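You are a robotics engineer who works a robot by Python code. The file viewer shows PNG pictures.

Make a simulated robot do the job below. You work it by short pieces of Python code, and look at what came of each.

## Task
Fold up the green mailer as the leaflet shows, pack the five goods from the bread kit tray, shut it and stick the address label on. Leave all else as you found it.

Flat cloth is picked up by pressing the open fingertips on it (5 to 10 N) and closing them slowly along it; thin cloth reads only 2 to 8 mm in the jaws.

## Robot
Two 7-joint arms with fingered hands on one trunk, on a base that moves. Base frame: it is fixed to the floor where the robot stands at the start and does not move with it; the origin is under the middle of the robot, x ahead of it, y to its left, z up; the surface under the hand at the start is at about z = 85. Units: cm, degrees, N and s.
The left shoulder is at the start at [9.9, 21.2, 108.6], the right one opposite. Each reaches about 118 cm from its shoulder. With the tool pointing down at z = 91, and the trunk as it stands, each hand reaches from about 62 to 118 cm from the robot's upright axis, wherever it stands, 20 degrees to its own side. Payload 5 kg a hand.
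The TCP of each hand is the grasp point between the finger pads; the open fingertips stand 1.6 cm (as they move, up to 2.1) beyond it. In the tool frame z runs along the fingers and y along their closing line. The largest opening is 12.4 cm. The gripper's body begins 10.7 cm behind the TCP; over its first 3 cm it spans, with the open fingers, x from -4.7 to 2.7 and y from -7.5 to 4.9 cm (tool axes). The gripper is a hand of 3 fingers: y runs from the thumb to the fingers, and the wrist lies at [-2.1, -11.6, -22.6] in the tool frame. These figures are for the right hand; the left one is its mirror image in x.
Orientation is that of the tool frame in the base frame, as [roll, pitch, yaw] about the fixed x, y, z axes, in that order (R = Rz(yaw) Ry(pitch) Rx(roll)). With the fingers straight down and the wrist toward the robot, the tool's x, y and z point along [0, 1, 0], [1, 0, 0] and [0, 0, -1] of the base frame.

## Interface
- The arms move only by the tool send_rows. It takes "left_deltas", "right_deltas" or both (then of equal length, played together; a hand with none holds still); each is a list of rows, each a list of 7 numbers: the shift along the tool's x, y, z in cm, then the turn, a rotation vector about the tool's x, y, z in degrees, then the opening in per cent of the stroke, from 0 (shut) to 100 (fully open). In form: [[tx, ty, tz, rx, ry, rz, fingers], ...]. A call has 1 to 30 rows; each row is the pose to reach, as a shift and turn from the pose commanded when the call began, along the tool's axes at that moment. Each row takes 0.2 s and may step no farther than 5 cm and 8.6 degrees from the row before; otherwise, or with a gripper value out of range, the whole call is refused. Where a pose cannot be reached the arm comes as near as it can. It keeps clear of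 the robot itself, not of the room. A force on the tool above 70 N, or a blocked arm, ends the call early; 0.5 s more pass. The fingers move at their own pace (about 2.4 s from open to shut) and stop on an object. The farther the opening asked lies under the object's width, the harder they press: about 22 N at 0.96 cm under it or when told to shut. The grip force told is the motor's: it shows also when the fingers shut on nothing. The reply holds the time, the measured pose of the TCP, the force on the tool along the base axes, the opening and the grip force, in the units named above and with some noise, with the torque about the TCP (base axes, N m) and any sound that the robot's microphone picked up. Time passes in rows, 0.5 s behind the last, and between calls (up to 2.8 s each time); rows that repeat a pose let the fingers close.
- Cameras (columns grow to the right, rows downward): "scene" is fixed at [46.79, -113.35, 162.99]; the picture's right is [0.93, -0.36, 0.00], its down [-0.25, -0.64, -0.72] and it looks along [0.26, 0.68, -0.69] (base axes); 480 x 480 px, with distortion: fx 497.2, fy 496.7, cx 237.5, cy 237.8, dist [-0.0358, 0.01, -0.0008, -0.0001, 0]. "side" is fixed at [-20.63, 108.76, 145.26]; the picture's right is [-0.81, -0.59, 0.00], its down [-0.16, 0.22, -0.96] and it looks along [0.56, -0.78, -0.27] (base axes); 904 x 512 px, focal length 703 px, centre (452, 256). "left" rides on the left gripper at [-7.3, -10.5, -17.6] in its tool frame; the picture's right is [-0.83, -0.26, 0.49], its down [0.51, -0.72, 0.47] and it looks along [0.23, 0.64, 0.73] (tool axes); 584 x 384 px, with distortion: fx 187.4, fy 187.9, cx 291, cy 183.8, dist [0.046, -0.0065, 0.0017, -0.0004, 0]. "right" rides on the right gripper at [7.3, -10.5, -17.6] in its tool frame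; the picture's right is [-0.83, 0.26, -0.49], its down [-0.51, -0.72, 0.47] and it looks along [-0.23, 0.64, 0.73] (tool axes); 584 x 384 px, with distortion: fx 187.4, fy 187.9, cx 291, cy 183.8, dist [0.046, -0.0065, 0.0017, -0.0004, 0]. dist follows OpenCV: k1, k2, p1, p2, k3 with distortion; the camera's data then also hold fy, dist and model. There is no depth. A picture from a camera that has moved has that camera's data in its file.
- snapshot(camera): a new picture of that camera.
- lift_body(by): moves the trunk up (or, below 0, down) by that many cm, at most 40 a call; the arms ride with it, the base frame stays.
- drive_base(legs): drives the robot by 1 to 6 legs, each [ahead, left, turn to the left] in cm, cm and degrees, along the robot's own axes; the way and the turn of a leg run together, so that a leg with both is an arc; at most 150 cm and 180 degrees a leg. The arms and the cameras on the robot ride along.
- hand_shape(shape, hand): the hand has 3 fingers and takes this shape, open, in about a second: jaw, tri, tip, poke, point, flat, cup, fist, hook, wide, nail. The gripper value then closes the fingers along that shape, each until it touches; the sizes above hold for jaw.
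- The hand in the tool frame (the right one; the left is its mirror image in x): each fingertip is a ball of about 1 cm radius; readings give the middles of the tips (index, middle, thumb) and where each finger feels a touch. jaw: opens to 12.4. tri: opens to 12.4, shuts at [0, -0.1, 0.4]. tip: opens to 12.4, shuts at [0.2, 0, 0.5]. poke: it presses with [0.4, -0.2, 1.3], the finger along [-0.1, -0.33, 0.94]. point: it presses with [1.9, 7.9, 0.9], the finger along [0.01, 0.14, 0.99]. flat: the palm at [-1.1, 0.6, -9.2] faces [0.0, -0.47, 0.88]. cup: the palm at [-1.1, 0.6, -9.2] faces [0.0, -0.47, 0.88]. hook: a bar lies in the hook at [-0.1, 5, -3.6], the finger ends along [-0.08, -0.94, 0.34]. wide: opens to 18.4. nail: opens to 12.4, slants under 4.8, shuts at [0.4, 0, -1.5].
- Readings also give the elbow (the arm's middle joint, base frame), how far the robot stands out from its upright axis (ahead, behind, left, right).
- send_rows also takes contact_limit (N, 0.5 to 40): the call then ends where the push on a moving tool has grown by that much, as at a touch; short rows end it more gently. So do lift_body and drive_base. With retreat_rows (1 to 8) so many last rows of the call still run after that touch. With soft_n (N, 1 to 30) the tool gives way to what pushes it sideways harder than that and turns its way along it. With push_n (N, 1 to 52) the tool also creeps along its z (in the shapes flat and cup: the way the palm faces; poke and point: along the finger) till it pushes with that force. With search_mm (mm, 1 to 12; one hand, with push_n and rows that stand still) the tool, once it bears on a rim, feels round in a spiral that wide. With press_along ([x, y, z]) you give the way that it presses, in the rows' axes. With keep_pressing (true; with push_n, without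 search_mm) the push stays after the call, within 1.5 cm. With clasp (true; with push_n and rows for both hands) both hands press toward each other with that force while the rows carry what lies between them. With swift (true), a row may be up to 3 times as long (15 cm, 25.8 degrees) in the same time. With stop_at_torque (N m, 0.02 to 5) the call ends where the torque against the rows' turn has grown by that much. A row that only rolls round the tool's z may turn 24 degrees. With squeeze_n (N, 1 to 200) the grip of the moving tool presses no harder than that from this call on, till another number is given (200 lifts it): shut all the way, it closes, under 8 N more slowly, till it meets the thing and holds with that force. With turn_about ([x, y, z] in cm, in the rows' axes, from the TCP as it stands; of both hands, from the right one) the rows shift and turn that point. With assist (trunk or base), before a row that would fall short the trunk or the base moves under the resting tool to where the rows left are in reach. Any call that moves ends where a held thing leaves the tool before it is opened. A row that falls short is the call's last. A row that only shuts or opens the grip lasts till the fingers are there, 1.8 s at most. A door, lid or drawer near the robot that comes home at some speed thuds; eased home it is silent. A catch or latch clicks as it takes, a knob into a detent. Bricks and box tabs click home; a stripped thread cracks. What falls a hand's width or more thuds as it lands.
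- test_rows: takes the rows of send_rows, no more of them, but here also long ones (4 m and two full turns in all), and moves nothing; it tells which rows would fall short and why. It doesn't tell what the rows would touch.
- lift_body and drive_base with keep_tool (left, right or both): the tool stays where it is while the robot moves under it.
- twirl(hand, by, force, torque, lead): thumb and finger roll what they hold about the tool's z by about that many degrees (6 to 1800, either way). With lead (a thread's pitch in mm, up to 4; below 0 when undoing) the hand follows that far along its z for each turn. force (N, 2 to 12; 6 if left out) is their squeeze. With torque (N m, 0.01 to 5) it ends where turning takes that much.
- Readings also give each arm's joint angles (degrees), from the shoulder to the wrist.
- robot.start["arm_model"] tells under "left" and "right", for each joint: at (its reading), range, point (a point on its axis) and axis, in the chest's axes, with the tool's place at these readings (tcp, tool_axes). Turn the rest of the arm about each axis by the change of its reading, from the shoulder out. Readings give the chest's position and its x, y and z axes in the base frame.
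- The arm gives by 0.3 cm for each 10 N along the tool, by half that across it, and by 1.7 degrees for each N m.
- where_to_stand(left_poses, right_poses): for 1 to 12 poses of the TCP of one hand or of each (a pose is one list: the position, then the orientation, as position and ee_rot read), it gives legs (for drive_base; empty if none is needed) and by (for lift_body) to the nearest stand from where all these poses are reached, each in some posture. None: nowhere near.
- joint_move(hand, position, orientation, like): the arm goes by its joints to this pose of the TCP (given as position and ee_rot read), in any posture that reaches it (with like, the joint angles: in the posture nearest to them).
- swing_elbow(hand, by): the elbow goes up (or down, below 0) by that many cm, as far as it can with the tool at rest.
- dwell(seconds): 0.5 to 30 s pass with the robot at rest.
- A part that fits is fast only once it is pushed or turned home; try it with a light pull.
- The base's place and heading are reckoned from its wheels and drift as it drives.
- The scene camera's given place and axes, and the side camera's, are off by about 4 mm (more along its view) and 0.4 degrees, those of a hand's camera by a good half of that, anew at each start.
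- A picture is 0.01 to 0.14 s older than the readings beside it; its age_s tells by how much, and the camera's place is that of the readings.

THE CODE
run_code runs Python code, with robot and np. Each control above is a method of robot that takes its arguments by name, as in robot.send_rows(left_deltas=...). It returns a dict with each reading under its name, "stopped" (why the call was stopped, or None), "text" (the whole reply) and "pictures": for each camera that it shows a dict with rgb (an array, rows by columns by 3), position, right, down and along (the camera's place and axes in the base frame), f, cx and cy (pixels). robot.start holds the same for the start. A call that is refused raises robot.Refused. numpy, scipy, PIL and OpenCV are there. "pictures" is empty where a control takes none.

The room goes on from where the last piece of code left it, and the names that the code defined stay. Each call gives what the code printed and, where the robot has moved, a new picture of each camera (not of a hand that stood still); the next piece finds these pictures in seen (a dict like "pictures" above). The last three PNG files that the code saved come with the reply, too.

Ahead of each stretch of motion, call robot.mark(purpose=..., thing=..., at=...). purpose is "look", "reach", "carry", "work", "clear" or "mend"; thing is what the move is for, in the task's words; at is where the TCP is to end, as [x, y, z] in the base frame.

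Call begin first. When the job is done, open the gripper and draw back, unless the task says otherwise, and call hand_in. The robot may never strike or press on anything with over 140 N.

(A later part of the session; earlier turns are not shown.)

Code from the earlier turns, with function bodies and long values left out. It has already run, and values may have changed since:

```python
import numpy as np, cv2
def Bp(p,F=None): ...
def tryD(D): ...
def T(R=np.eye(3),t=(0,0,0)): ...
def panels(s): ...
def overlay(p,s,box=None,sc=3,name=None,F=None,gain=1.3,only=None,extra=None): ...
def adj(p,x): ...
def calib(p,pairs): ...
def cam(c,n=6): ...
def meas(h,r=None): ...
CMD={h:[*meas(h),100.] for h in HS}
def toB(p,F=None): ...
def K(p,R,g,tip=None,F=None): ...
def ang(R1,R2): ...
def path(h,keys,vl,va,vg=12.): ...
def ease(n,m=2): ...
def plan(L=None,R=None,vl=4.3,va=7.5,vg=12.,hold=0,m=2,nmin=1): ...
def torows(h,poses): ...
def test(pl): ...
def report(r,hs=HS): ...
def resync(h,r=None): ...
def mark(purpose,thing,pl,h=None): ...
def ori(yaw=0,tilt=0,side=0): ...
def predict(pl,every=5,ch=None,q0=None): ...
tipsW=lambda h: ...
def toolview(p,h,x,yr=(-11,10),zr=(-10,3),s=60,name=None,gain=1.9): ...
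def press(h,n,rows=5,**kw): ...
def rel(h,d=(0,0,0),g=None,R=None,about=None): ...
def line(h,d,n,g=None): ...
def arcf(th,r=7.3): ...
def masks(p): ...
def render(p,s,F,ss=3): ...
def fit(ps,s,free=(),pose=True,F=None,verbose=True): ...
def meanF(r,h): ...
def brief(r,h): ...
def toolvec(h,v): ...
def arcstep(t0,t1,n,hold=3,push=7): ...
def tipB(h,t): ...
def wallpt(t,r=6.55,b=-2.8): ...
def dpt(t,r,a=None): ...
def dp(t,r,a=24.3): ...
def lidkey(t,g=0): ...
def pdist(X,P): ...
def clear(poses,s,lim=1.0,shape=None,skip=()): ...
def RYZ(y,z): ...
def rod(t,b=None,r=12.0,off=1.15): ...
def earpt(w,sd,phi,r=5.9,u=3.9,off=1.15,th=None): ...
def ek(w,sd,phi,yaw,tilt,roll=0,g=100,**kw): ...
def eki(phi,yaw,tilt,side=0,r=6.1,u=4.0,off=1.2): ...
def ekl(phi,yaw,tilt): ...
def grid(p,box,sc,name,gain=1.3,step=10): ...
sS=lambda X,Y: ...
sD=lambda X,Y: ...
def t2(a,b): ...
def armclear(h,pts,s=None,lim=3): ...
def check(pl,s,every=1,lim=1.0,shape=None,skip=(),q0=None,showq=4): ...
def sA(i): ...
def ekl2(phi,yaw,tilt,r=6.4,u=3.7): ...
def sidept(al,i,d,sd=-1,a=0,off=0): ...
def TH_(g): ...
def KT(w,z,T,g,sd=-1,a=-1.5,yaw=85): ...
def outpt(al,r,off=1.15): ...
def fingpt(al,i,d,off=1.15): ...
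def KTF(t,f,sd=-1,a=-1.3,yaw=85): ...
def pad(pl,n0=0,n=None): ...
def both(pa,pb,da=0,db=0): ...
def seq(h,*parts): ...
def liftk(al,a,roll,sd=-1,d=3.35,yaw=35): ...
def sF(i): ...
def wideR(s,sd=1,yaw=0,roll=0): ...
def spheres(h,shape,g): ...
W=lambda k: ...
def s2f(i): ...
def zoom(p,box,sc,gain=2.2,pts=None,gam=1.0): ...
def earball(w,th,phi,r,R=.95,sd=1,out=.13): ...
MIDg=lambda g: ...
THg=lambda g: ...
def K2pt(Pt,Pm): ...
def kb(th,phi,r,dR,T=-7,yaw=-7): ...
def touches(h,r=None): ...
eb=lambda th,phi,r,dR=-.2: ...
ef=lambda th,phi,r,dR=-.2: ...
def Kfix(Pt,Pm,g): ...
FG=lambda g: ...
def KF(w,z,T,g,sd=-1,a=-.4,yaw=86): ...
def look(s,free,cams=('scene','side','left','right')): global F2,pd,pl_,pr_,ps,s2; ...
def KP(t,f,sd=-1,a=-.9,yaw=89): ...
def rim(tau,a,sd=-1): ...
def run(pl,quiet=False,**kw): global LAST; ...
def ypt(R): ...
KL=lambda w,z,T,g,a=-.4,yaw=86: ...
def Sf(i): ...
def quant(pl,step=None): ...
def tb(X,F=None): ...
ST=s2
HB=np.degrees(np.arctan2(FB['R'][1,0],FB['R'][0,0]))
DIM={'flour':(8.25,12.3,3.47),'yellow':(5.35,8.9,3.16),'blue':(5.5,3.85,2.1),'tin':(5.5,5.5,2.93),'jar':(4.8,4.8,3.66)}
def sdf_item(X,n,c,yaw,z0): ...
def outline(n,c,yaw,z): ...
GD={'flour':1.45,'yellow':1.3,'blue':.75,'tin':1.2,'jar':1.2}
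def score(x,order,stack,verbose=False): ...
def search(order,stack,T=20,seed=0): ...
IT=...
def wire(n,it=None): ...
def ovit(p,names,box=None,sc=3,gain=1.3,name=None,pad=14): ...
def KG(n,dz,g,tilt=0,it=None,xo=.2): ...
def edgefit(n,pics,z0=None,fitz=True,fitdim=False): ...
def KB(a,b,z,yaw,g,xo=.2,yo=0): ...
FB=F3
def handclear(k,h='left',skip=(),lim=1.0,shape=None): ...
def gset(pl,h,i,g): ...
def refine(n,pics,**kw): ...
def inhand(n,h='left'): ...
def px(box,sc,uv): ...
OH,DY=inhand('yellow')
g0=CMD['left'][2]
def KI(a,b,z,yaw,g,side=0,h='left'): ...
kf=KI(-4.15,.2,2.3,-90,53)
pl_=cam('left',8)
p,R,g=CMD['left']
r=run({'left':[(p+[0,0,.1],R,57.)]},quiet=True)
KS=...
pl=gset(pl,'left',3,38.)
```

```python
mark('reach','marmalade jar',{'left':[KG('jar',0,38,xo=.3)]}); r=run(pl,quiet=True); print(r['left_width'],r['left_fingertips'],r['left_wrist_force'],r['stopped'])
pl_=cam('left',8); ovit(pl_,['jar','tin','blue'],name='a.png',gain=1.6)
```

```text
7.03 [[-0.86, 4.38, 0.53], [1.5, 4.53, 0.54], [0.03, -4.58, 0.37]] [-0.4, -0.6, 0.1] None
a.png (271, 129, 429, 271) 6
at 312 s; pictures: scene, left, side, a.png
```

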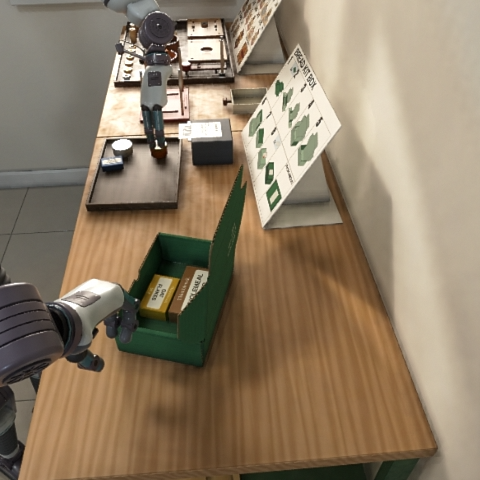

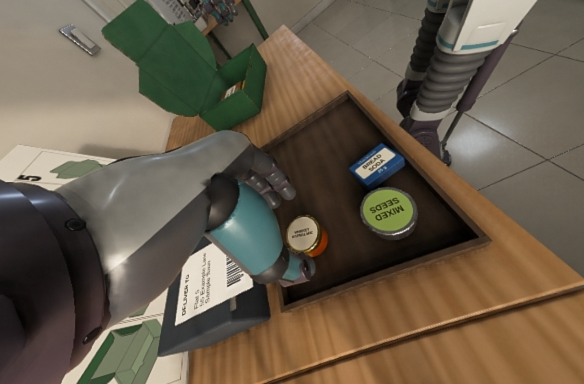

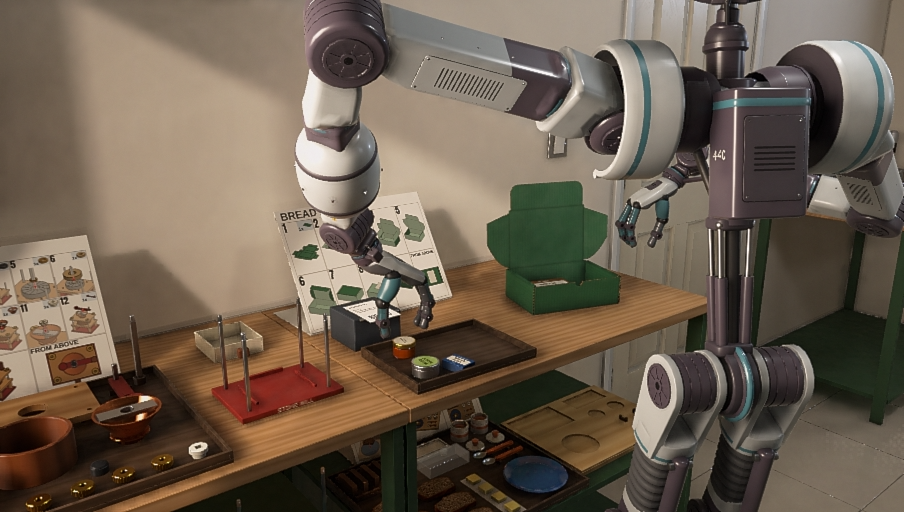

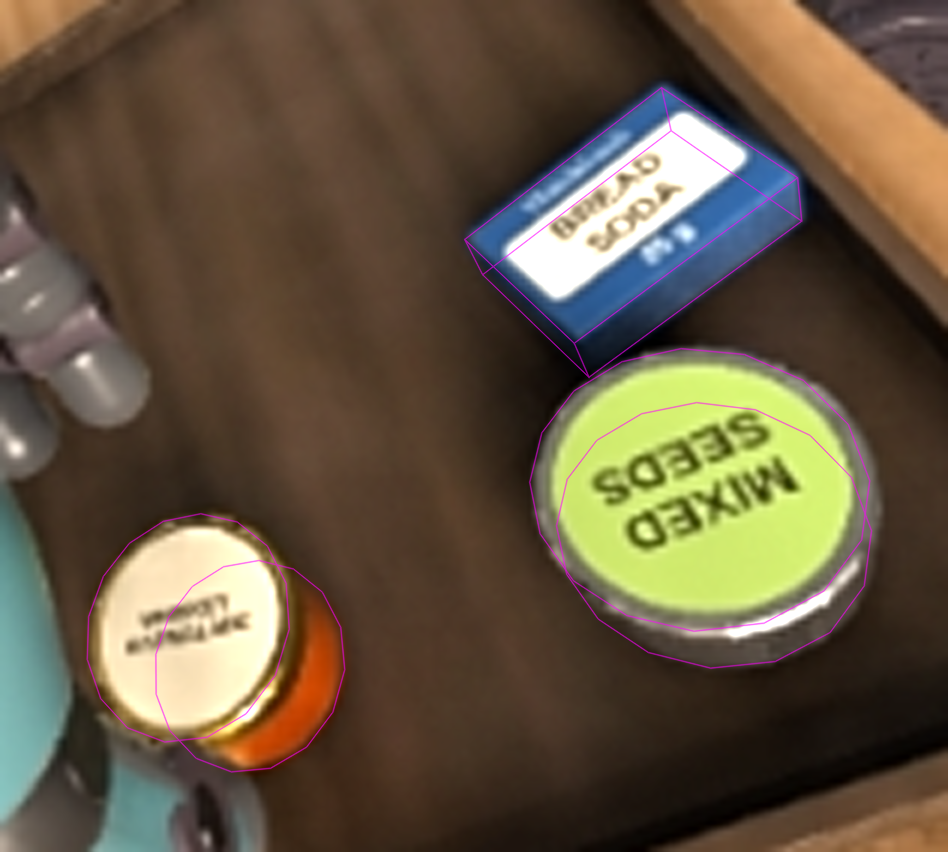

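```python
PL_LAB=cam('left',30)
IT['jar'][0]=IT['jar'][0]+[-.05,0]
pl=plan(L=[KG('jar',0,38,xo=.3)],vl=1.8); r=run(pl,quiet=True); print(r['left_wrist_force'],r['stopped'],r.get('left_touch'))
if np.linalg.norm(r['left_wrist_force'])<3 and not r['stopped']:
    r=run({'left':[(*CMD['left'][:2],12.)]},squeeze_n=9); touches('left')
pl_=cam('left',8); ovit(pl_,['jar'],name='a.png',gain=1.6)
OH,DY=inhand('jar')
```

```text
[-0.4, 0.3, -0.2] None None
t 315.4 stopped: None
left tcp [-21.86  49.52   3.58] lag [-0.01  0.   -0.02] 0.0 F [-0.3 -0.6 -1.1] w 4.21 gf 8.8 elb [-50.  66.  61.] q [52, 110, -97, 116, 148, -31, -110]
   tips [[-0.84, 2.87, 0.53], [1.51, 2.98, 0.45], [0.04, -3.23, 0.25]] box [[-21.77, 46.53, 3.04], [-19.5, 47.15, 3.12], [-22.82, 52.61, 3.34]]
right tcp [ -4.01 -21.03  15.  ] lag [-0.17  0.04  0.  ] 0.3 F [-0.2  0.6 -0.6] w 3.52 gf 0.1 elb [-40. -60.  28.] q [49, 48, -47, 114, 90, -71, -43]
   tips [[0.78, 2.71, 0.56], [-1.59, 2.69, 0.5], [0.0, -2.79, 0.47]] box [[-4.32, -18.19, 14.68], [-1.99, -18.61, 14.75], [-4.47, -23.73, 14.28]]
   >> left_mean force: [-0.01, -0.13, 0.22]
   >> left_touch: [[-0.64, 2.22, 0.21], [1.31, 2.17, 0.18], [-0.01, -2.37, 0.31]]
   >> right_mean force: [-0.1, -0.19, 0.09]
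   >> left joints allow a turn about the tool's z of: [150.0, -90.0]
idx ball [-21.77  46.53   3.04] touch-ball [-0.01  0.68  0.32]
mid ball [-19.5   47.15   3.12] touch-ball [-0.44  0.71  0.27]
th ball [-22.82  52.61   3.34] touch-ball [ 0.22 -0.83 -0.06]
meanF [ 0.06 -0.11  0.22]
a.png (254, 186, 330, 263) 12
in hand [-0.05  0.03  2.73] dyaw 0.2
at 315 s; pictures: scene, left, side, a.png
```

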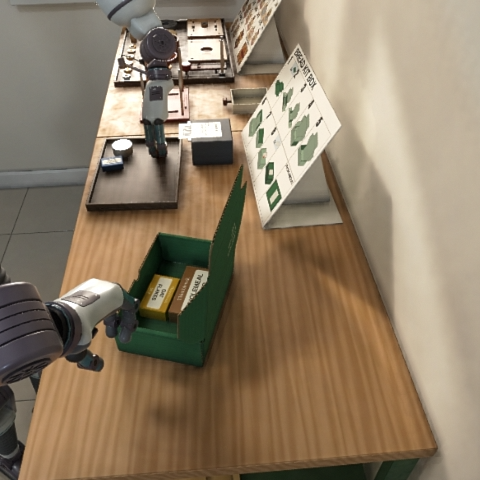

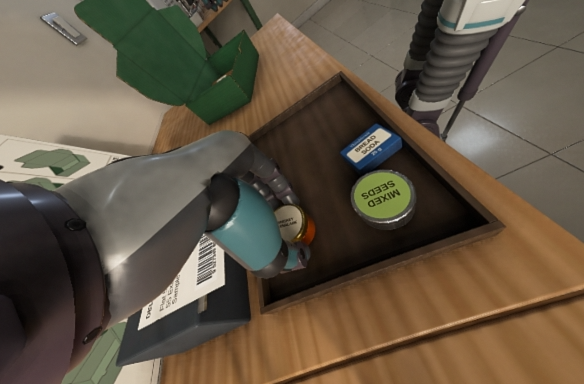

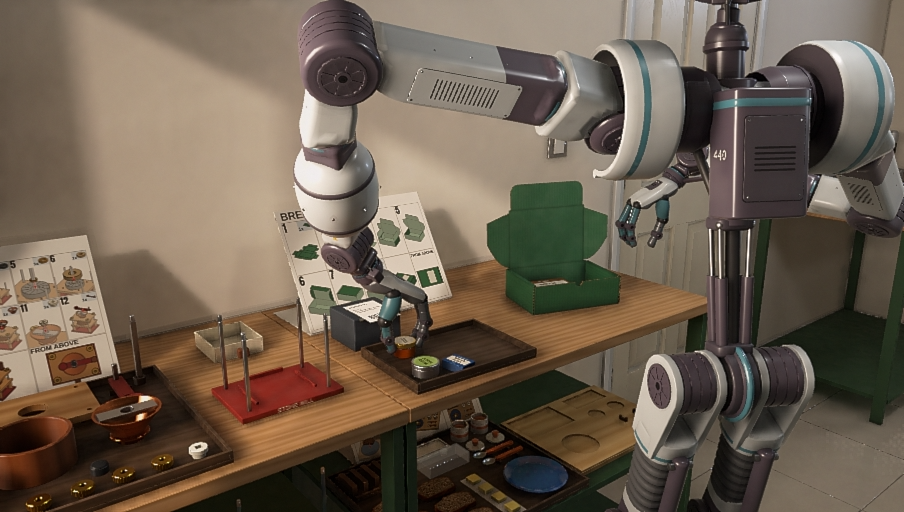

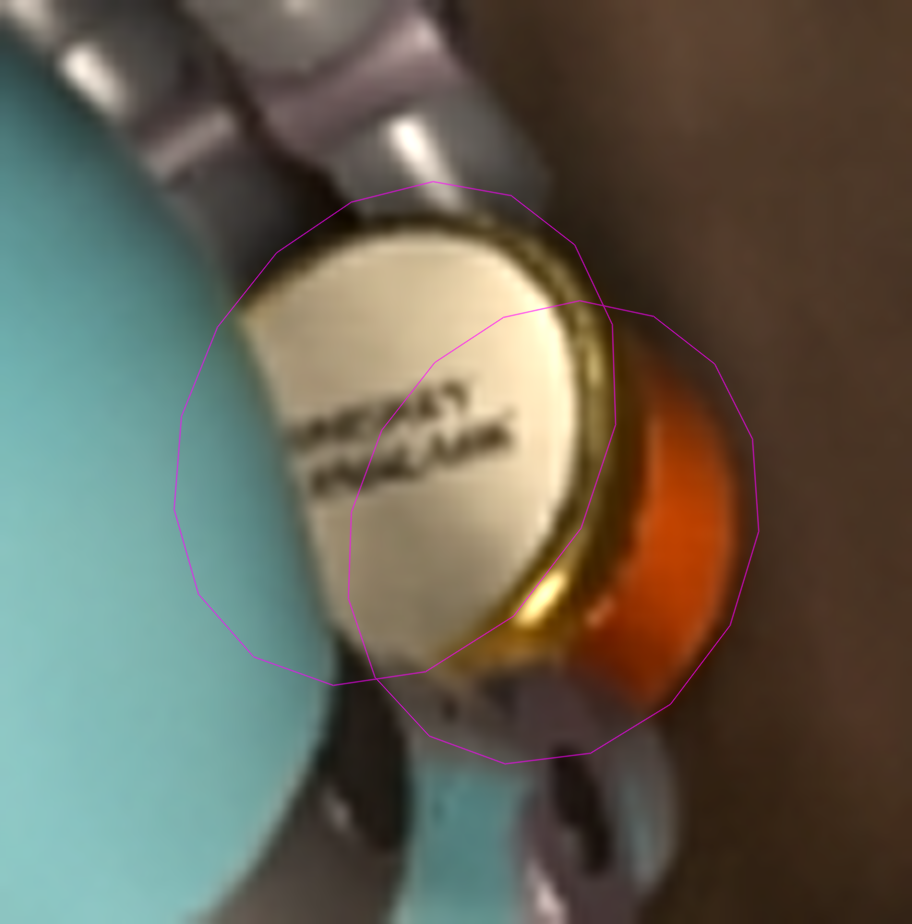

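```python
OH=np.array([.3,0,2.73]); DY=0; g0=CMD['left'][2]; DIM['jar']=(4.75,4.75,3.2)
ps=cam('scene',12); pr_=cam('right',12)
ovit(ps,['flour','yellow'],name='a.png',gain=2); ovit(pr_,['flour','yellow'],name='b.png',gain=2)
p,R,_=CMD['left']
KS=[(p+[0,0,4],R,g0),KI(-21.5,46,11,-72,g0),KI(-13,25,13,-62,g0),KI(-4.5,3,12.5,-28,g0),KI(-1.0,-6.8,10.5,-7,g0),KI(-.8,-7.35,8,-6,g0)]
pl=plan(L=KS,vl=3.8,va=7,m=3)
q=check(pl,ST,2,1.0,showq=4,skip=('goods','tray')); test(pl)
kf=KI(-.8,-7.35,3.05,-6,33); print(handclear(kf,skip=('jar',),lim=1.5)); check({'left':[kf]},ST,1,1.5,q0=q)
```

```text
a.png (123, 252, 239, 343) 8
b.png (236, 128, 326, 214) 10
0  l[-21.8  49.5   4.5] g12  q[52, 111, -96, 116, 147, -32, -109] elb[-50.  66.  62.] | 
2  l[-21.8  48.9   9. ] g12  | 
4  l[-21.2  42.3  11.7] g12  q[46, 116, -84, 128, 141, -28, -95] elb[-51.  65.  67.] | 
6  l[-18.4  35.6  12.5] g12  | 
8  l[-15.1  29.   12.9] g12  q[5, 113, -41, 137, 113, -7, -46] elb[-37.  63.  69.] | 
10  l[-12.2  22.2  13. ] g12  | 
12  l[-9.5 15.3 12.9] g12  q[-37, 147, -7, 140, 143, 31, -36] elb[-13.  40.  77.] | 
14  l[-6.8  8.5 12.7] g12  IKERR | 
16  l[-4.2  1.6 12.4] g12  IKERR q[-46, 147, 15, 139, 164, 50, -36] elb[-10.  38.  73.] | 
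18  l[-1.9 -4.7 11.6] g12  IKERR | 
20  l[-0.9 -7.5  8.9] g12  IKERR q[-66, 147, 53, 141, 164, 85, -57] elb[-4. 35. 61.] | 
21  l[-0.8 -7.6  8. ] g12  IKERR q[-66, 147, 55, 143, 164, 88, -57] elb[-4. 35. 61.] | 
n 22 test: every row is in reach
left fingertips at the last pose, as now bent (base frame): [[55.5, -58.2, 92.2], [57.1, -56.4, 92.3], [51.3, -53.6, 92.4]]
mid1/flour:1.0
0  l[-0.8 -7.6  3. ] g33  IKERR q[-66, 147, 51, 139, 164, 87, -55] elb[-4. 35. 61.] | l.idxtip/base:1.4 l.th2/f:0.9 l.idx2/tr:1.1 l.idx2/ir:1.1
at 315 s; pictures: scene, side, a.png, b.png
```

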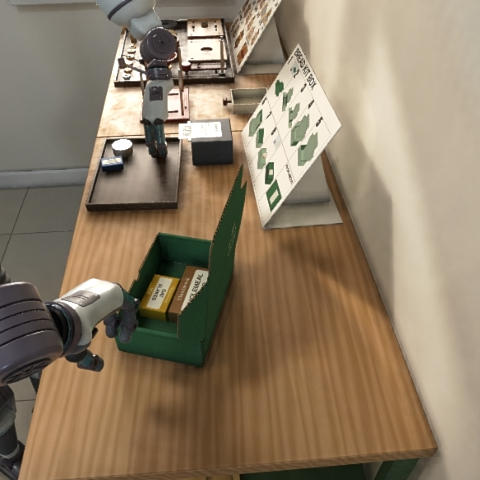

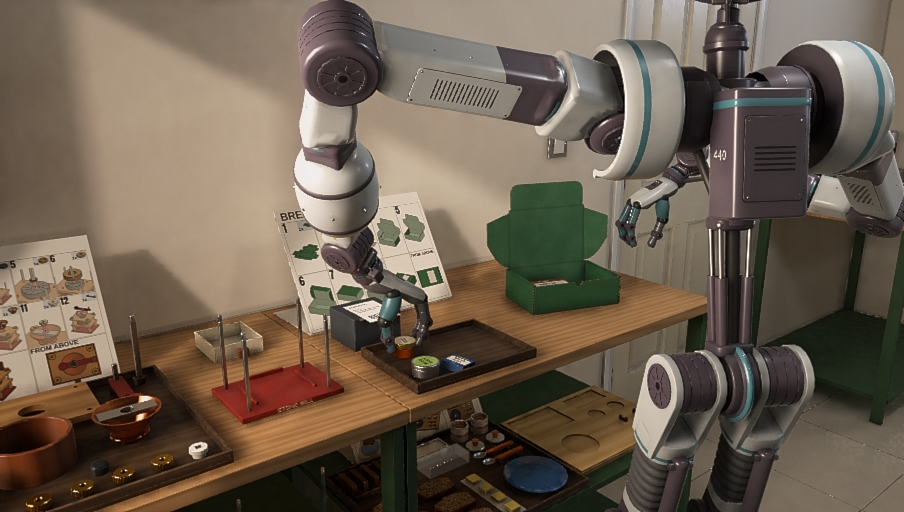

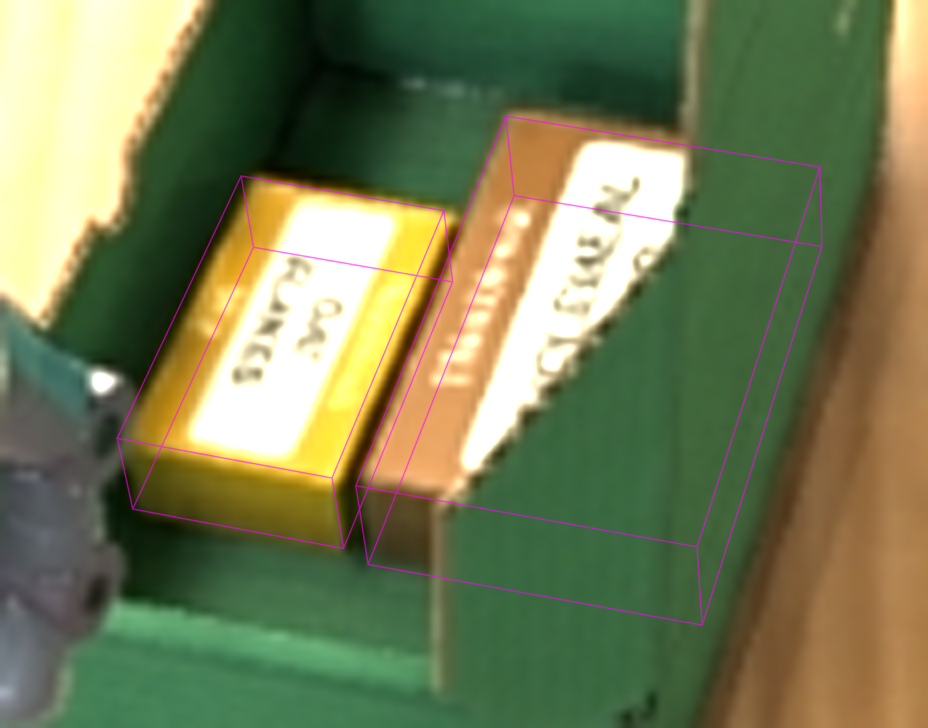

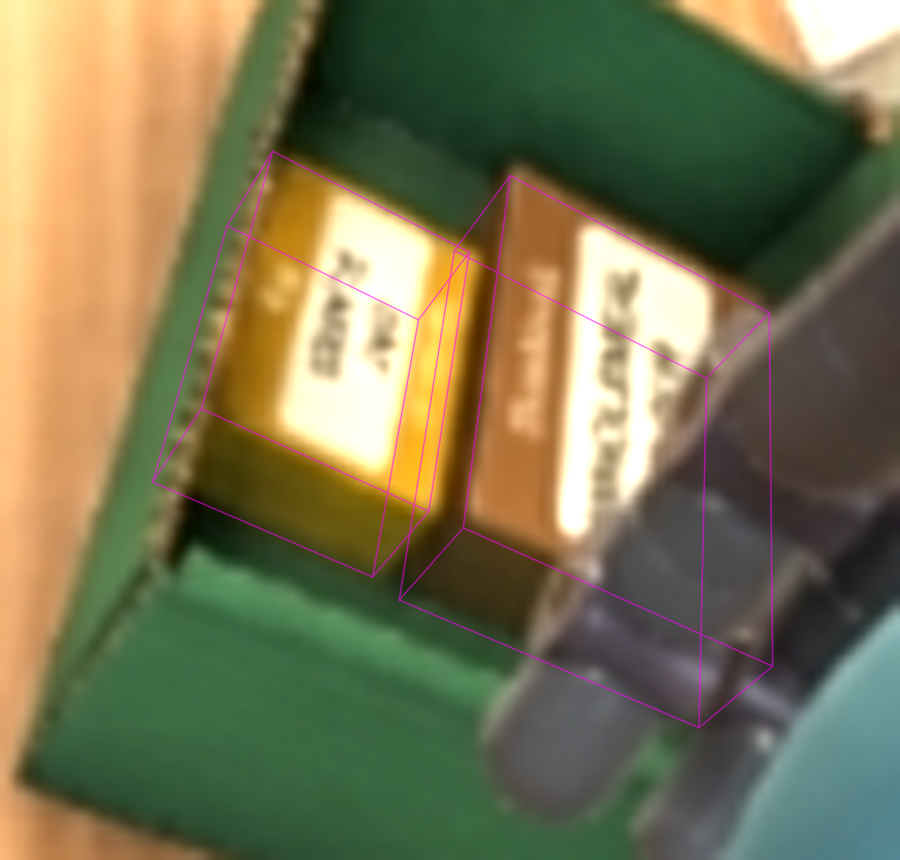

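```python
KS=[(p+[0,0,4],R,g0),KI(-21,45,11,-75,g0),KI(-11,23,12.5,-82,g0),KI(-4.5,6,12.5,-72,g0),KI(-2.2,-3.5,12,-38,g0),KI(-1.0,-7.0,10.2,-9,g0),KI(-.7,-7.35,7.5,-6,g0)]
pl=plan(L=KS,vl=3.8,va=7.5,m=3)
q=check(pl,ST,2,1.0,showq=2,skip=('goods','tray')); test(pl)
kf=KI(-.7,-7.35,3.05,-6,33); print(handclear(kf,skip=('jar',),lim=1.5)); check({'left':[kf]},ST,1,1.5,q0=q)
```

```text
0  l[-21.8  49.5   4.5] g12  q[52, 111, -96, 116, 147, -32, -109] elb[-50.  66.  62.] | 
2  l[-21.8  48.9   8.9] g12  q[51, 115, -91, 119, 146, -34, -105] elb[-52.  66.  65.] | 
4  l[-20.7  42.3  11.4] g12  q[46, 115, -83, 127, 139, -31, -96] elb[-50.  65.  66.] | 
6  l[-17.8  35.6  12.1] g12  q[38, 110, -70, 130, 129, -29, -81] elb[-45.  66.  64.] | 
8  l[-14.3  29.2  12.4] g12  q[32, 102, -57, 131, 114, -31, -62] elb[-41.  66.  59.] | 
10  l[-11.2  22.6  12.5] g12  q[31, 91, -49, 131, 98, -39, -43] elb[-37.  66.  51.] | 
12  l[-8.4 15.9 12.5] g12  q[34, 79, -46, 131, 85, -48, -27] elb[-33.  64.  43.] | 
14  l[-5.8  9.  12.5] g12  q[39, 67, -47, 130, 73, -55, -13] elb[-28.  59.  35.] | 
16  l[-3.9  2.4 12.4] g12  q[42, 57, -49, 130, 58, -62, 6] elb[-25.  54.  30.] | 
18  l[-3.  -1.4 12.2] g12  q[41, 50, -50, 131, 43, -71, 25] elb[-23.  50.  26.] | 
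20  l[-2.3 -4.1 11.9] g12  q[41, 43, -50, 131, 31, -81, 40] elb[-22.  45.  22.] | 
22  l[-1.7 -5.9 11.5] g12  q[40, 36, -51, 130, 21, -91, 52] elb[-22.  41.  19.] | 
24  l[-1.  -7.3 10.2] g12  q[39, 31, -53, 127, 12, -99, 61] elb[-22.  37.  17.] | 
26  l[-0.7 -7.6  7.5] g12  q[38, 30, -54, 125, 9, -98, 63] elb[-23.  36.  16.] | 
n 27 test: every row is in reach
left fingertips at the last pose, as now bent (base frame): [[55.6, -58.2, 91.7], [57.2, -56.4, 91.8], [51.4, -53.7, 91.9]]
mid1/flour:1.0
0  l[-0.7 -7.6  3. ] g33  q[35, 31, -55, 121, 6, -93, 64] elb[-24.  37.  15.] | l.idxtip/base:1.4 l.th2/f:1.0 l.idx2/tr:1.1 l.idx2/ir:1.1
at 315 s; pictures: scene, side
```

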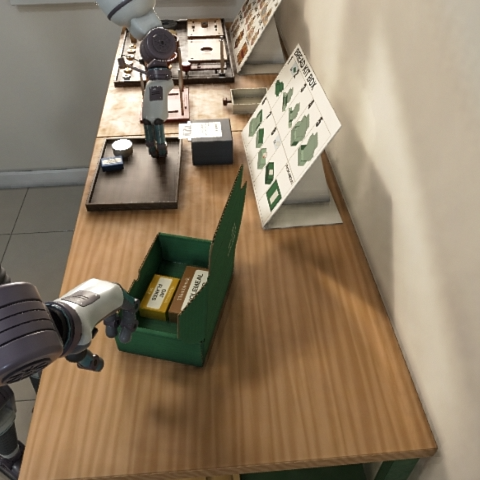

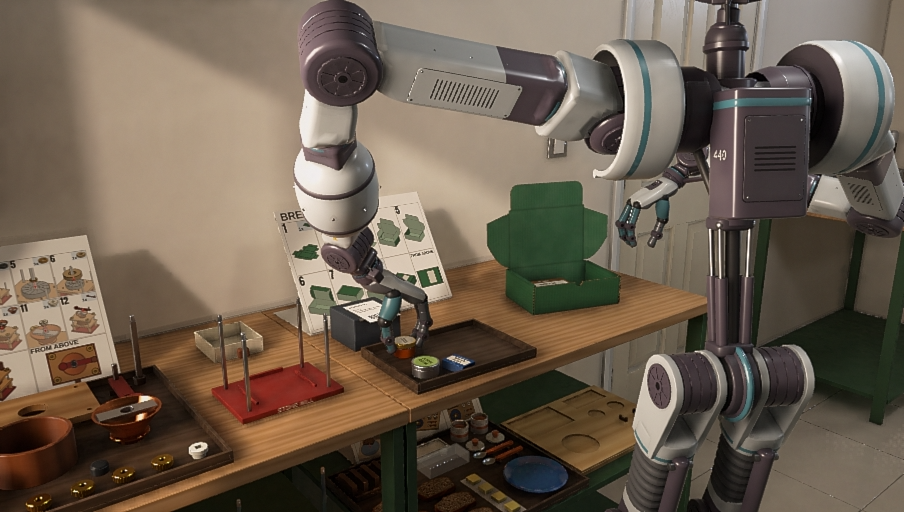

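```python
mark('carry','marmalade jar into the mailer',{'left':[kf]}); r=run(pl,quiet=True); report(r,('left',))
p,R=meas('left'); e=np.linalg.norm(p-pl['left'][-1][0]); print('err',e)
if not r['stopped'] and np.linalg.norm(r['left_wrist_force'])<3 and e<.4:
    r=run(plan(L=[KI(-.7,-7.35,2.6,-6,g0)],vl=.6,m=1),contact_limit=3)
pl_=cam('left',8); p,R=meas('left'); IT['jar']=[(p+R@OH)[:2],p[2]-2.73,0]; ovit(pl_,['jar','yellow','flour'],name='a.png',gain=2)
```

```text
t 321.3 stopped: None
left tcp [-0.62 -7.85  7.24] lag [ 0.11 -0.2  -0.26] 0.3 F [ 0.6 -0.8 -1.1] w 3.89 gf 8.9 elb [-23.  36.  16.] q [38, 30, -54, 124, 9, -98, 63]
   tips [[-0.81, 2.84, 0.54], [1.59, 2.93, 0.57], [0.04, -3.27, 0.44]] box [[2.11, -8.95, 6.69], [2.46, -6.58, 6.67], [-3.87, -7.46, 6.81]]
   >> left_touch: [[-0.53, 2.23, 0.27], [1.27, 2.04, 0.32], [0.01, -2.39, 0.34]]
   >> left joints allow a turn about the tool's z of: [220.0, -20.0]
err 0.3447775783898055
t 324.0 stopped: stopped in row 10 (left hand): the force on the tool changed by as much as was asked; the commanded pose now lies on the row's line, as far along as the tool got
left tcp [-0.77 -7.78  2.89] lag [0. 0. 0.] 0.0 F [ 0.4  1.1 -1. ] w 3.88 gf 8.9 elb [-24.  37.  15.] q [35, 30, -55, 121, 6, -93, 64]
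   tips [[-0.81, 2.84, 0.54], [1.59, 2.93, 0.57], [0.04, -3.27, 0.44]] box [[1.97, -8.88, 2.34], [2.32, -6.51, 2.33], [-4.01, -7.38, 2.45]]
right tcp [ -3.99 -21.02  15.  ] lag [-0.15  0.04  0.  ] 0.3 F [-0.6  0.1 -0.1] w 3.52 gf 0.1 elb [-40. -60.  28.] q [49, 48, -47, 114, 90, -71, -43]
   tips [[0.78, 2.71, 0.56], [-1.59, 2.69, 0.5], [0.0, -2.79, 0.47]] box [[-4.3, -18.18, 14.68], [-1.97, -18.6, 14.75], [-4.45, -23.72, 14.28]]
   >> left_touch: [[-0.54, 2.15, 0.29], [1.34, 2.12, 0.17], [-0.04, -2.35, 0.22]]
   >> left joints allow a turn about the tool's z of: [220.0, -30.0]
   >> stopped in row 10 (left hand): the force on the tool changed by as much as was asked; the commanded pose now lies on the row's line, as far along as the tool got
a.png (174, 174, 330, 358) 5
at 324 s; pictures: scene, left, side, a.png
```

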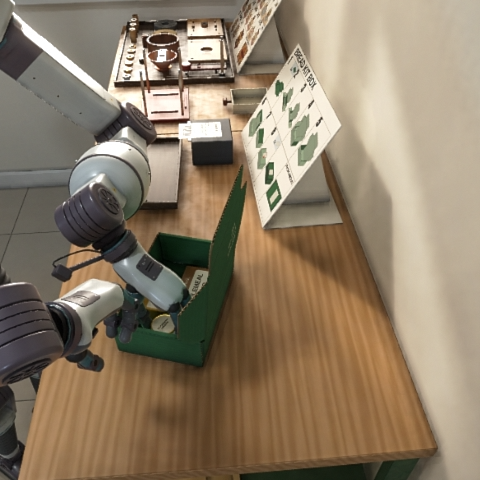

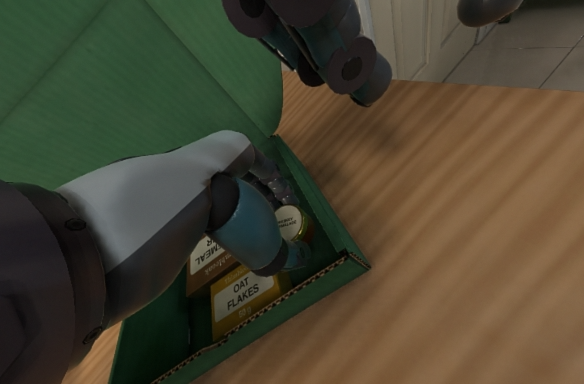

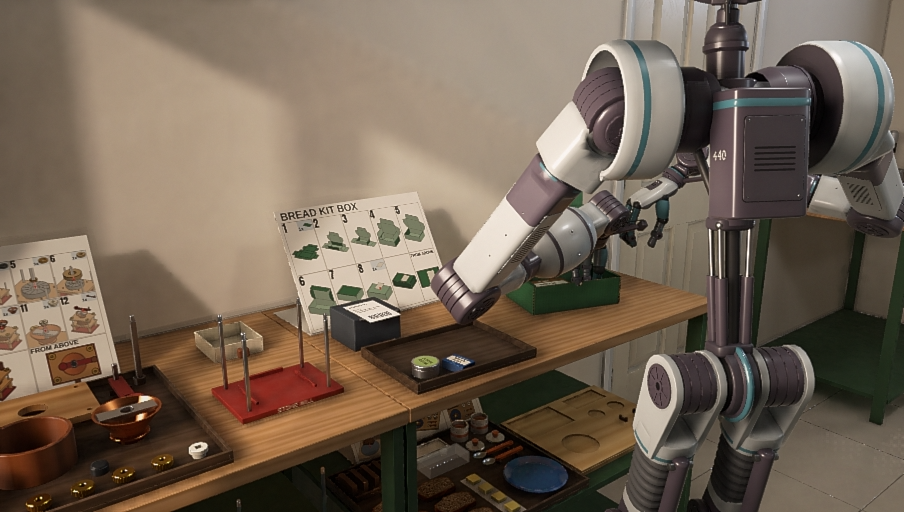

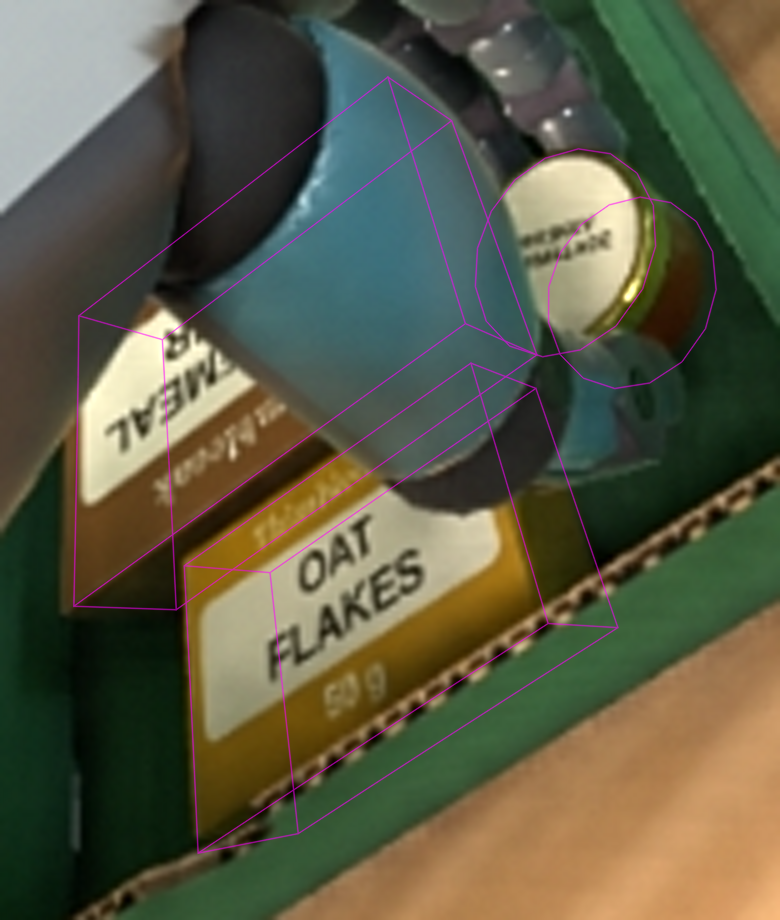

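```python
p,R,g=CMD['left']; mark('clear','marmalade jar',{'left':[(p,R,g)]})
r=run({'left':[(p+[0,0,.05],R,31.)]},quiet=True); print(r['left_width'],r['left_fingertips'],r.get('left_touch'),r['left_wrist_force'])
IT['jar'][1]=85.3; IT['flour'][0]=Bp((3.15,1.8,0))[:2]
SV={k:list(v) for k,v in IT.items()}
pn=panels(ST)
def wallclear(k):
    nn,X,rr=spheres('left','wide',k[2]); Xb=(k[0]+X@k[1].T-FB['o'])@FB['R']
    return min((pdist(Xb,pn[q])-rr-.15).min() for q in ('f','b','lid','tuck','dl','dr','il','ir','tl','tr'))
def itclear(k,n):
    nn,X,rr=spheres('left','wide',k[2]); return (sdf_item(k[0]+X@k[1].T,n,IT[n][0],IT[n][2],IT[n][1])-rr).min()
res=[]
for ab,bb,yb in [(a,b,y) for a in (1.2,2,2.8) for b in (-2.4,-1.8) for y in (-90,-75)]:
    IT['blue']=[Bp((ab,bb,0))[:2],88.33,HB+yb]; kb=KG('blue',0,28,xo=.3); cb=min(wallclear(kb),itclear(kb,'jar')+.3)
    for at,bt,yt in [(a,b,y) for a in (1.2,2,2.8,3.6) for b in (3.8,4.4,5) for y in (-105,-90,-75,-60,-45)]:
        IT['tin']=[Bp((at,bt,0))[:2],88.33,HB+yt]; kt=KG('tin',0,36,xo=.3)
        res.append((round(min(cb,wallclear(kt),itclear(kt,'blue')),2),ab,bb,yb,at,bt,yt))
IT.update({k:list(v) for k,v in SV.items()})
for x in sorted(res,reverse=True)[:25]: print(x)
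```

```text
5.6 [[-0.84, 3.9, 0.54], [1.64, 3.77, 0.5], [-0.03, -3.9, 0.35]] None [-0.2, -0.2, 0.1]
(np.float64(0.4), 2.8, -2.4, -75, 1.2, 5, -75)
(np.float64(0.38), 2, -2.4, -90, 1.2, 5, -45)
(np.float64(0.38), 1.2, -2.4, -90, 1.2, 5, -45)
(np.float64(0.37), 2.8, -2.4, -75, 1.2, 5, -45)
(np.float64(0.32), 2.8, -2.4, -75, 1.2, 5, -105)
(np.float64(0.24), 2.8, -2.4, -75, 1.2, 5, -60)
(np.float64(0.24), 2, -2.4, -90, 2.8, 5, -90)
(np.float64(0.24), 2, -2.4, -90, 2, 5, -90)
(np.float64(0.24), 2, -2.4, -90, 1.2, 5, -90)
(np.float64(0.24), 1.2, -2.4, -90, 2, 5, -90)
(np.float64(0.24), 1.2, -2.4, -90, 1.2, 5, -90)
(np.float64(0.23), 1.2, -2.4, -90, 2.8, 5, -90)
(np.float64(0.22), 2, -2.4, -90, 1.2, 5, -60)
(np.float64(0.21), 2.8, -2.4, -75, 1.2, 5, -90)
(np.float64(0.21), 2, -2.4, -90, 2, 5, -60)
(np.float64(0.21), 1.2, -2.4, -90, 2, 5, -60)
(np.float64(0.21), 1.2, -2.4, -90, 1.2, 5, -60)
(np.float64(0.19), 2.8, -2.4, -75, 2, 5, -75)
(np.float64(0.19), 2, -2.4, -75, 1.2, 5, -75)
(np.float64(0.16), 2, -2.4, -75, 1.2, 5, -45)
(np.float64(0.11), 2, -2.4, -75, 1.2, 5, -105)
(np.float64(0.08), 2, -2.4, -90, 2, 5, -75)
(np.float64(0.08), 2, -2.4, -90, 1.2, 5, -75)
(np.float64(0.08), 1.2, -2.4, -90, 1.2, 5, -75)
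(np.float64(0.07), 2, -2.4, -90, 3.6, 5, -75)
at 325 s; pictures: scene, left, side
```

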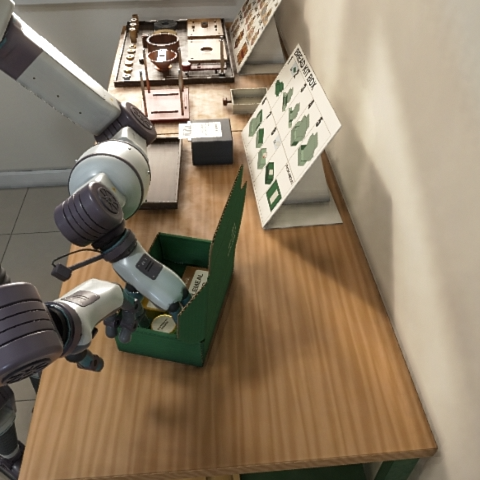

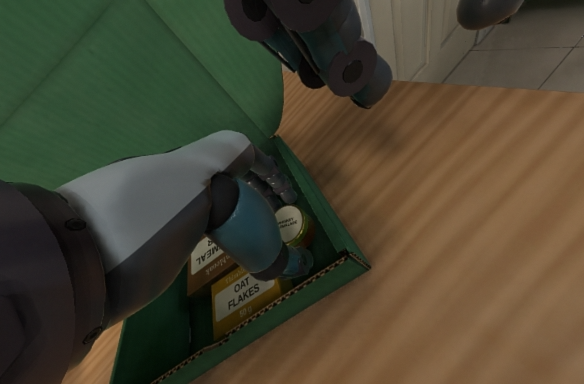

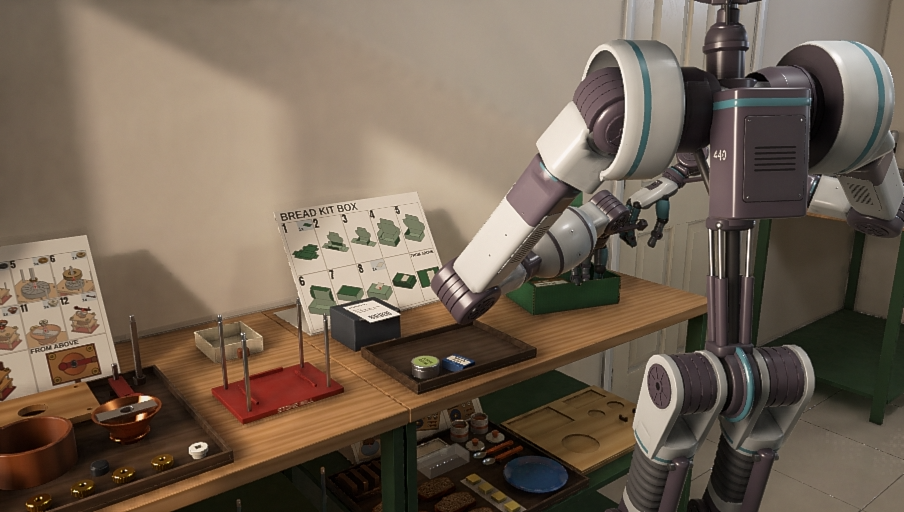

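```python
p,R,_=CMD['left']
print(IT['blue'][2]-HB)
itb=[IT['blue'][0],IT['blue'][1],IT['blue'][2]-3]
KS=[(p+[0,0,4.5],R,31),K((-1.2,-7,10.5),ori(-9,0),31),K((-2.4,-3.5,11.5),ori(-38,0),31),K((-5,6,12),ori(-72,0),31),K((-14,22,12),ori(-82,0),31),KG('blue',8,29,xo=.3,it=itb),KG('blue',3.2,29,xo=.3,it=itb)]
pl=plan(L=KS,vl=4,va=7.8,vg=100,m=3); pl=gset(pl,'left',8,29.)
q=check(pl,ST,2,.8,showq=2,skip=('goods','tray')); print([handclear(k,lim=.5) for k in pl['left']]); test(pl)
kf=KG('blue',0,29,xo=.3,it=itb); print(handclear(kf,lim=1.5)); check({'left':[kf]},ST,1,1.5,q0=q)
print(robot.test_rows(left_deltas=torows('left',pl['left'][::2]+[kf]))['text'])
```

```text
-62.319747990387214
0  l[-0.8 -7.8  3.9] g31  q[36, 30, -55, 122, 7, -94, 63] elb[-24.  37.  15.] | 
2  l[-0.9 -7.6  8.8] g31  q[38, 30, -53, 126, 10, -99, 62] elb[-22.  36.  16.] | 
4  l[-1.8 -5.5 11.2] g31  q[39, 37, -51, 130, 20, -91, 52] elb[-22.  41.  19.] | 
6  l[-2.3 -3.8 11.5] g31  q[40, 43, -50, 131, 31, -80, 40] elb[-23.  46.  22.] | 
8  l[-3.1 -0.9 11.7] g29  q[41, 51, -50, 130, 44, -69, 24] elb[-23.  50.  26.] | 
10  l[-4.2  3.3 12. ] g29  q[42, 59, -50, 129, 60, -60, 4] elb[-25.  55.  31.] | 
12  l[-6.9 10.4 12. ] g29  q[39, 70, -49, 131, 75, -52, -15] elb[-29.  61.  37.] | 
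14  l[-10.8  17.2  12. ] g29  q[33, 83, -49, 133, 86, -43, -29] elb[-34.  65.  46.] | 
16  l[-15.3  23.7  12. ] g29  q[28, 97, -52, 135, 99, -32, -45] elb[-39.  66.  56.] | 
18  l[-20.5  29.6  11.9] g29  q[29, 109, -64, 138, 114, -21, -64] elb[-43.  65.  64.] | 
20  l[-26.   35.1  11.6] g29  q[41, 117, -84, 139, 130, -18, -85] elb[-50.  65.  68.] | 
22  l[-31.6  40.5  10.9] g29  q[54, 125, -102, 137, 138, -20, -99] elb[-58.  63.  69.] | 
24  l[-32.3  41.2   6.7] g29  q[57, 121, -109, 134, 139, -17, -103] elb[-57.  65.  66.] | 
25  l[-32.3  41.2   5.7] g29  q[58, 119, -111, 133, 139, -17, -103] elb[-57.  65.  65.] | 
['thtip/jar:0.5', '', '', '', '', '', '', '', '', '', '', '', '', '', '', '', '', '', '', '', '', '', '', '', '', '']
n 26 test: every row is in reach
left fingertips at the last pose, as now bent (base frame): [[53.0, -1.2, 90.2], [55.4, -1.4, 90.2], [54.9, 6.5, 90.3]]
idxtip/blue:0.7 th1/tin:0.3 thtip/rim3:1.1
0  l[-32.3  41.2   2.5] g29  q[61, 116, -116, 131, 140, -15, -106] elb[-55.  66.  62.] thtip/tray:-1.0 th1/goods:-1.1 | l.idxtip/table:1.1
every row is in reach
left fingertips at the last pose, as now bent (base frame): [[53.0, -1.2, 87.0], [55.4, -1.4, 87.0], [54.9, 6.5, 87.1]]
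at 325 s; pictures: scene, side
```

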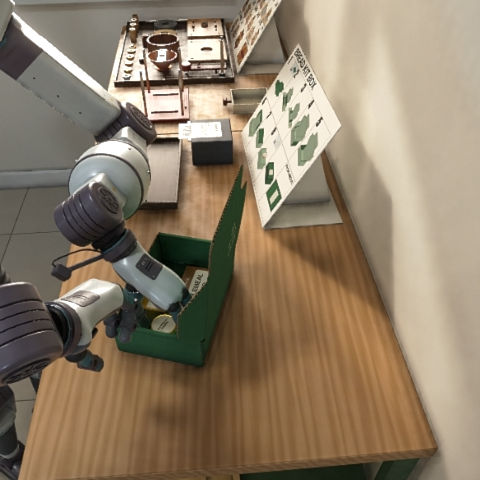

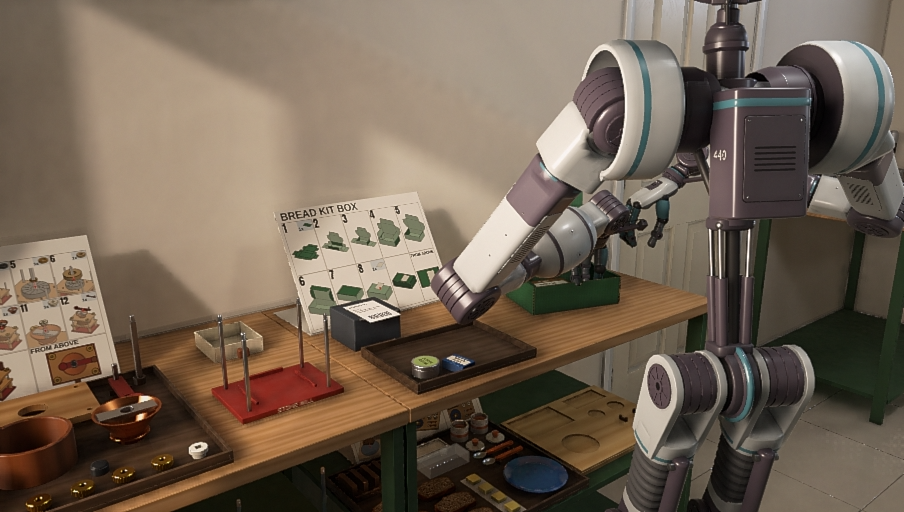

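```python
pl=gset(pl,'left',8,28.)
mark('reach','bread soda box',{'left':[kf]}); r=run(pl,quiet=True); report(r,('left',))
pl_=cam('left',8); ovit(pl_,['tin','blue'],name='a.png',gain=1.6)
```

```text
t 331.0 stopped: None
left tcp [-32.51  41.12   5.66] lag [-0.19 -0.07 -0.04] 0.2 F [-1.   0.3  0.9] w 5.14 gf 0.0 elb [-57.  65.  64.] q [59, 120, -112, 134, 136, -17, -101]
   tips [[-0.8, 3.56, 0.51], [1.54, 3.5, 0.51], [0.07, -3.75, 0.3]] box [[-31.72, 37.56, 5.15], [-29.63, 38.6, 5.15], [-34.03, 44.54, 5.36]]
   >> left joints allow a turn about the tool's z of: [150.0, -50.0]
a.png (251, 196, 342, 345) 6
at 331 s; pictures: scene, left, side, a.png
```

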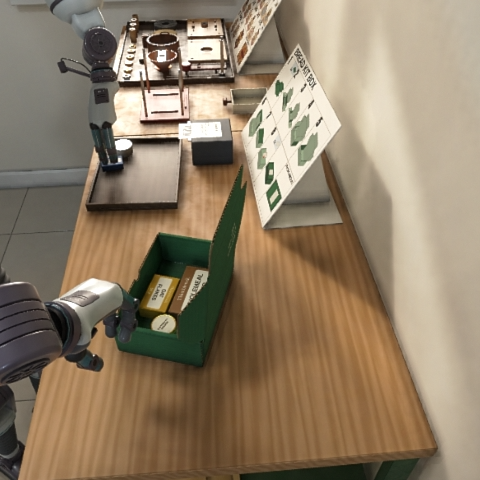

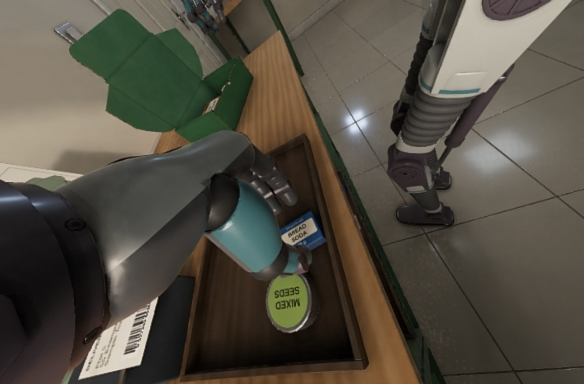

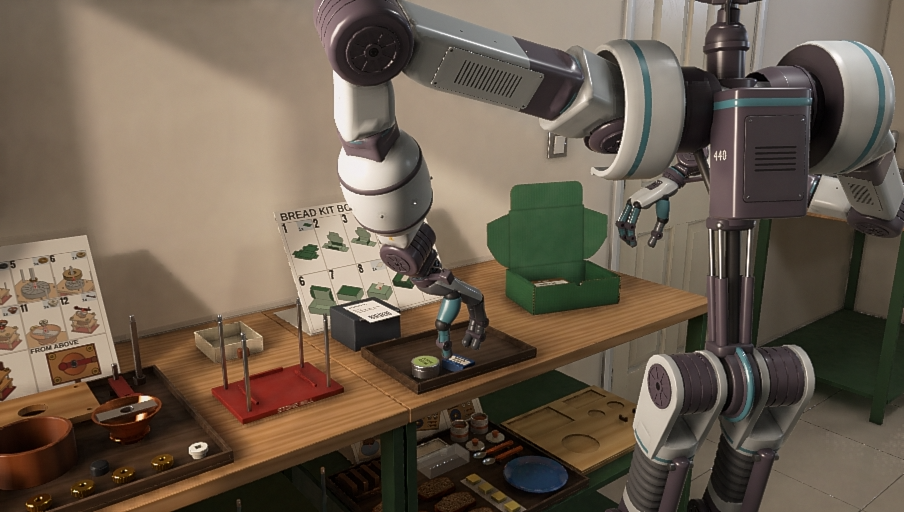

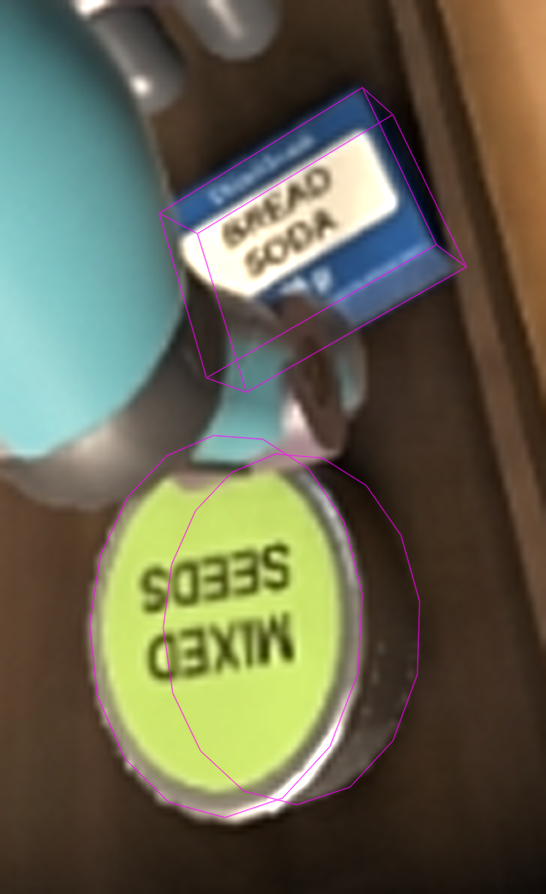

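```python
k=KG('blue',.05,28,xo=.35,it=itb); k=(k[0]+k[1]@[0,.3,0],k[1],k[2]); print(handclear(k,lim=1.5))
r=run(plan(L=[k],vl=.9,m=1),quiet=True,contact_limit=3); print(r['left_wrist_force'],r['stopped'],r.get('left_touch'),toB(meas('left')[0]))
if meas('left')[0][2]<87.8:
    r=run({'left':[(*CMD['left'][:2],10.)]},squeeze_n=7); touches('left')
pl_=cam('left',8); ovit(pl_,['blue','tin'],name='a.png',gain=1.6)
OH,DY=inhand('blue')
```

```text
thtip/blue:0.3 th1/tin:0.6 thtip/rim3:1.2
[-0.7, 0.9, -0.2] None None [-32.50846156  40.79410672   2.47      ]
t 334.2 stopped: None
left tcp [-32.49  40.81   2.47] lag [-0.25 -0.09 -0.08] 0.2 F [ 0.7 -1.   0. ] w 3.66 gf 7.3 elb [-56.  66.  62.] q [62, 116, -116, 131, 137, -14, -104]
   tips [[-0.93, 2.63, 0.46], [1.57, 2.7, 0.3], [-0.06, -3.06, 0.32]] box [[-32.22, 38.03, 2.01], [-29.93, 39.03, 2.17], [-33.84, 43.55, 2.16]]
right tcp [ -3.87 -21.08  14.86] lag [-0.03 -0.01 -0.14] 0.3 F [-0.2 -0.6  0.5] w 3.52 gf 0.2 elb [-40. -60.  28.] q [50, 48, -47, 114, 90, -71, -43]
   tips [[0.78, 2.71, 0.56], [-1.59, 2.69, 0.5], [0.0, -2.79, 0.47]] box [[-4.18, -18.24, 14.54], [-1.85, -18.66, 14.61], [-4.33, -23.78, 14.14]]
   >> left_mean force: [-0.08, -0.11, 0.2]
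   >> left_touch: [[-0.88, 1.84, 0.46], [1.61, 1.74, 0.44], [0.01, -2.18, 0.33]]
   >> right_mean force: [-0.15, -0.11, 0.01]
   >> left joints allow a turn about the tool's z of: [170.0, -70.0]
idx ball [-32.22  38.03   2.01] touch-ball [-0.29  0.74  0.  ]
mid ball [-29.93  39.03   2.17] touch-ball [-0.37  0.89 -0.14]
th ball [-33.84  43.55   2.16] touch-ball [ 0.44 -0.77 -0.01]
meanF [-0.01 -0.14  0.2 ]
a.png (230, 188, 331, 354) 5
in hand [ 0.62 -0.27  1.62] dyaw 2.8
at 334 s; pictures: scene, left, side, a.png
```

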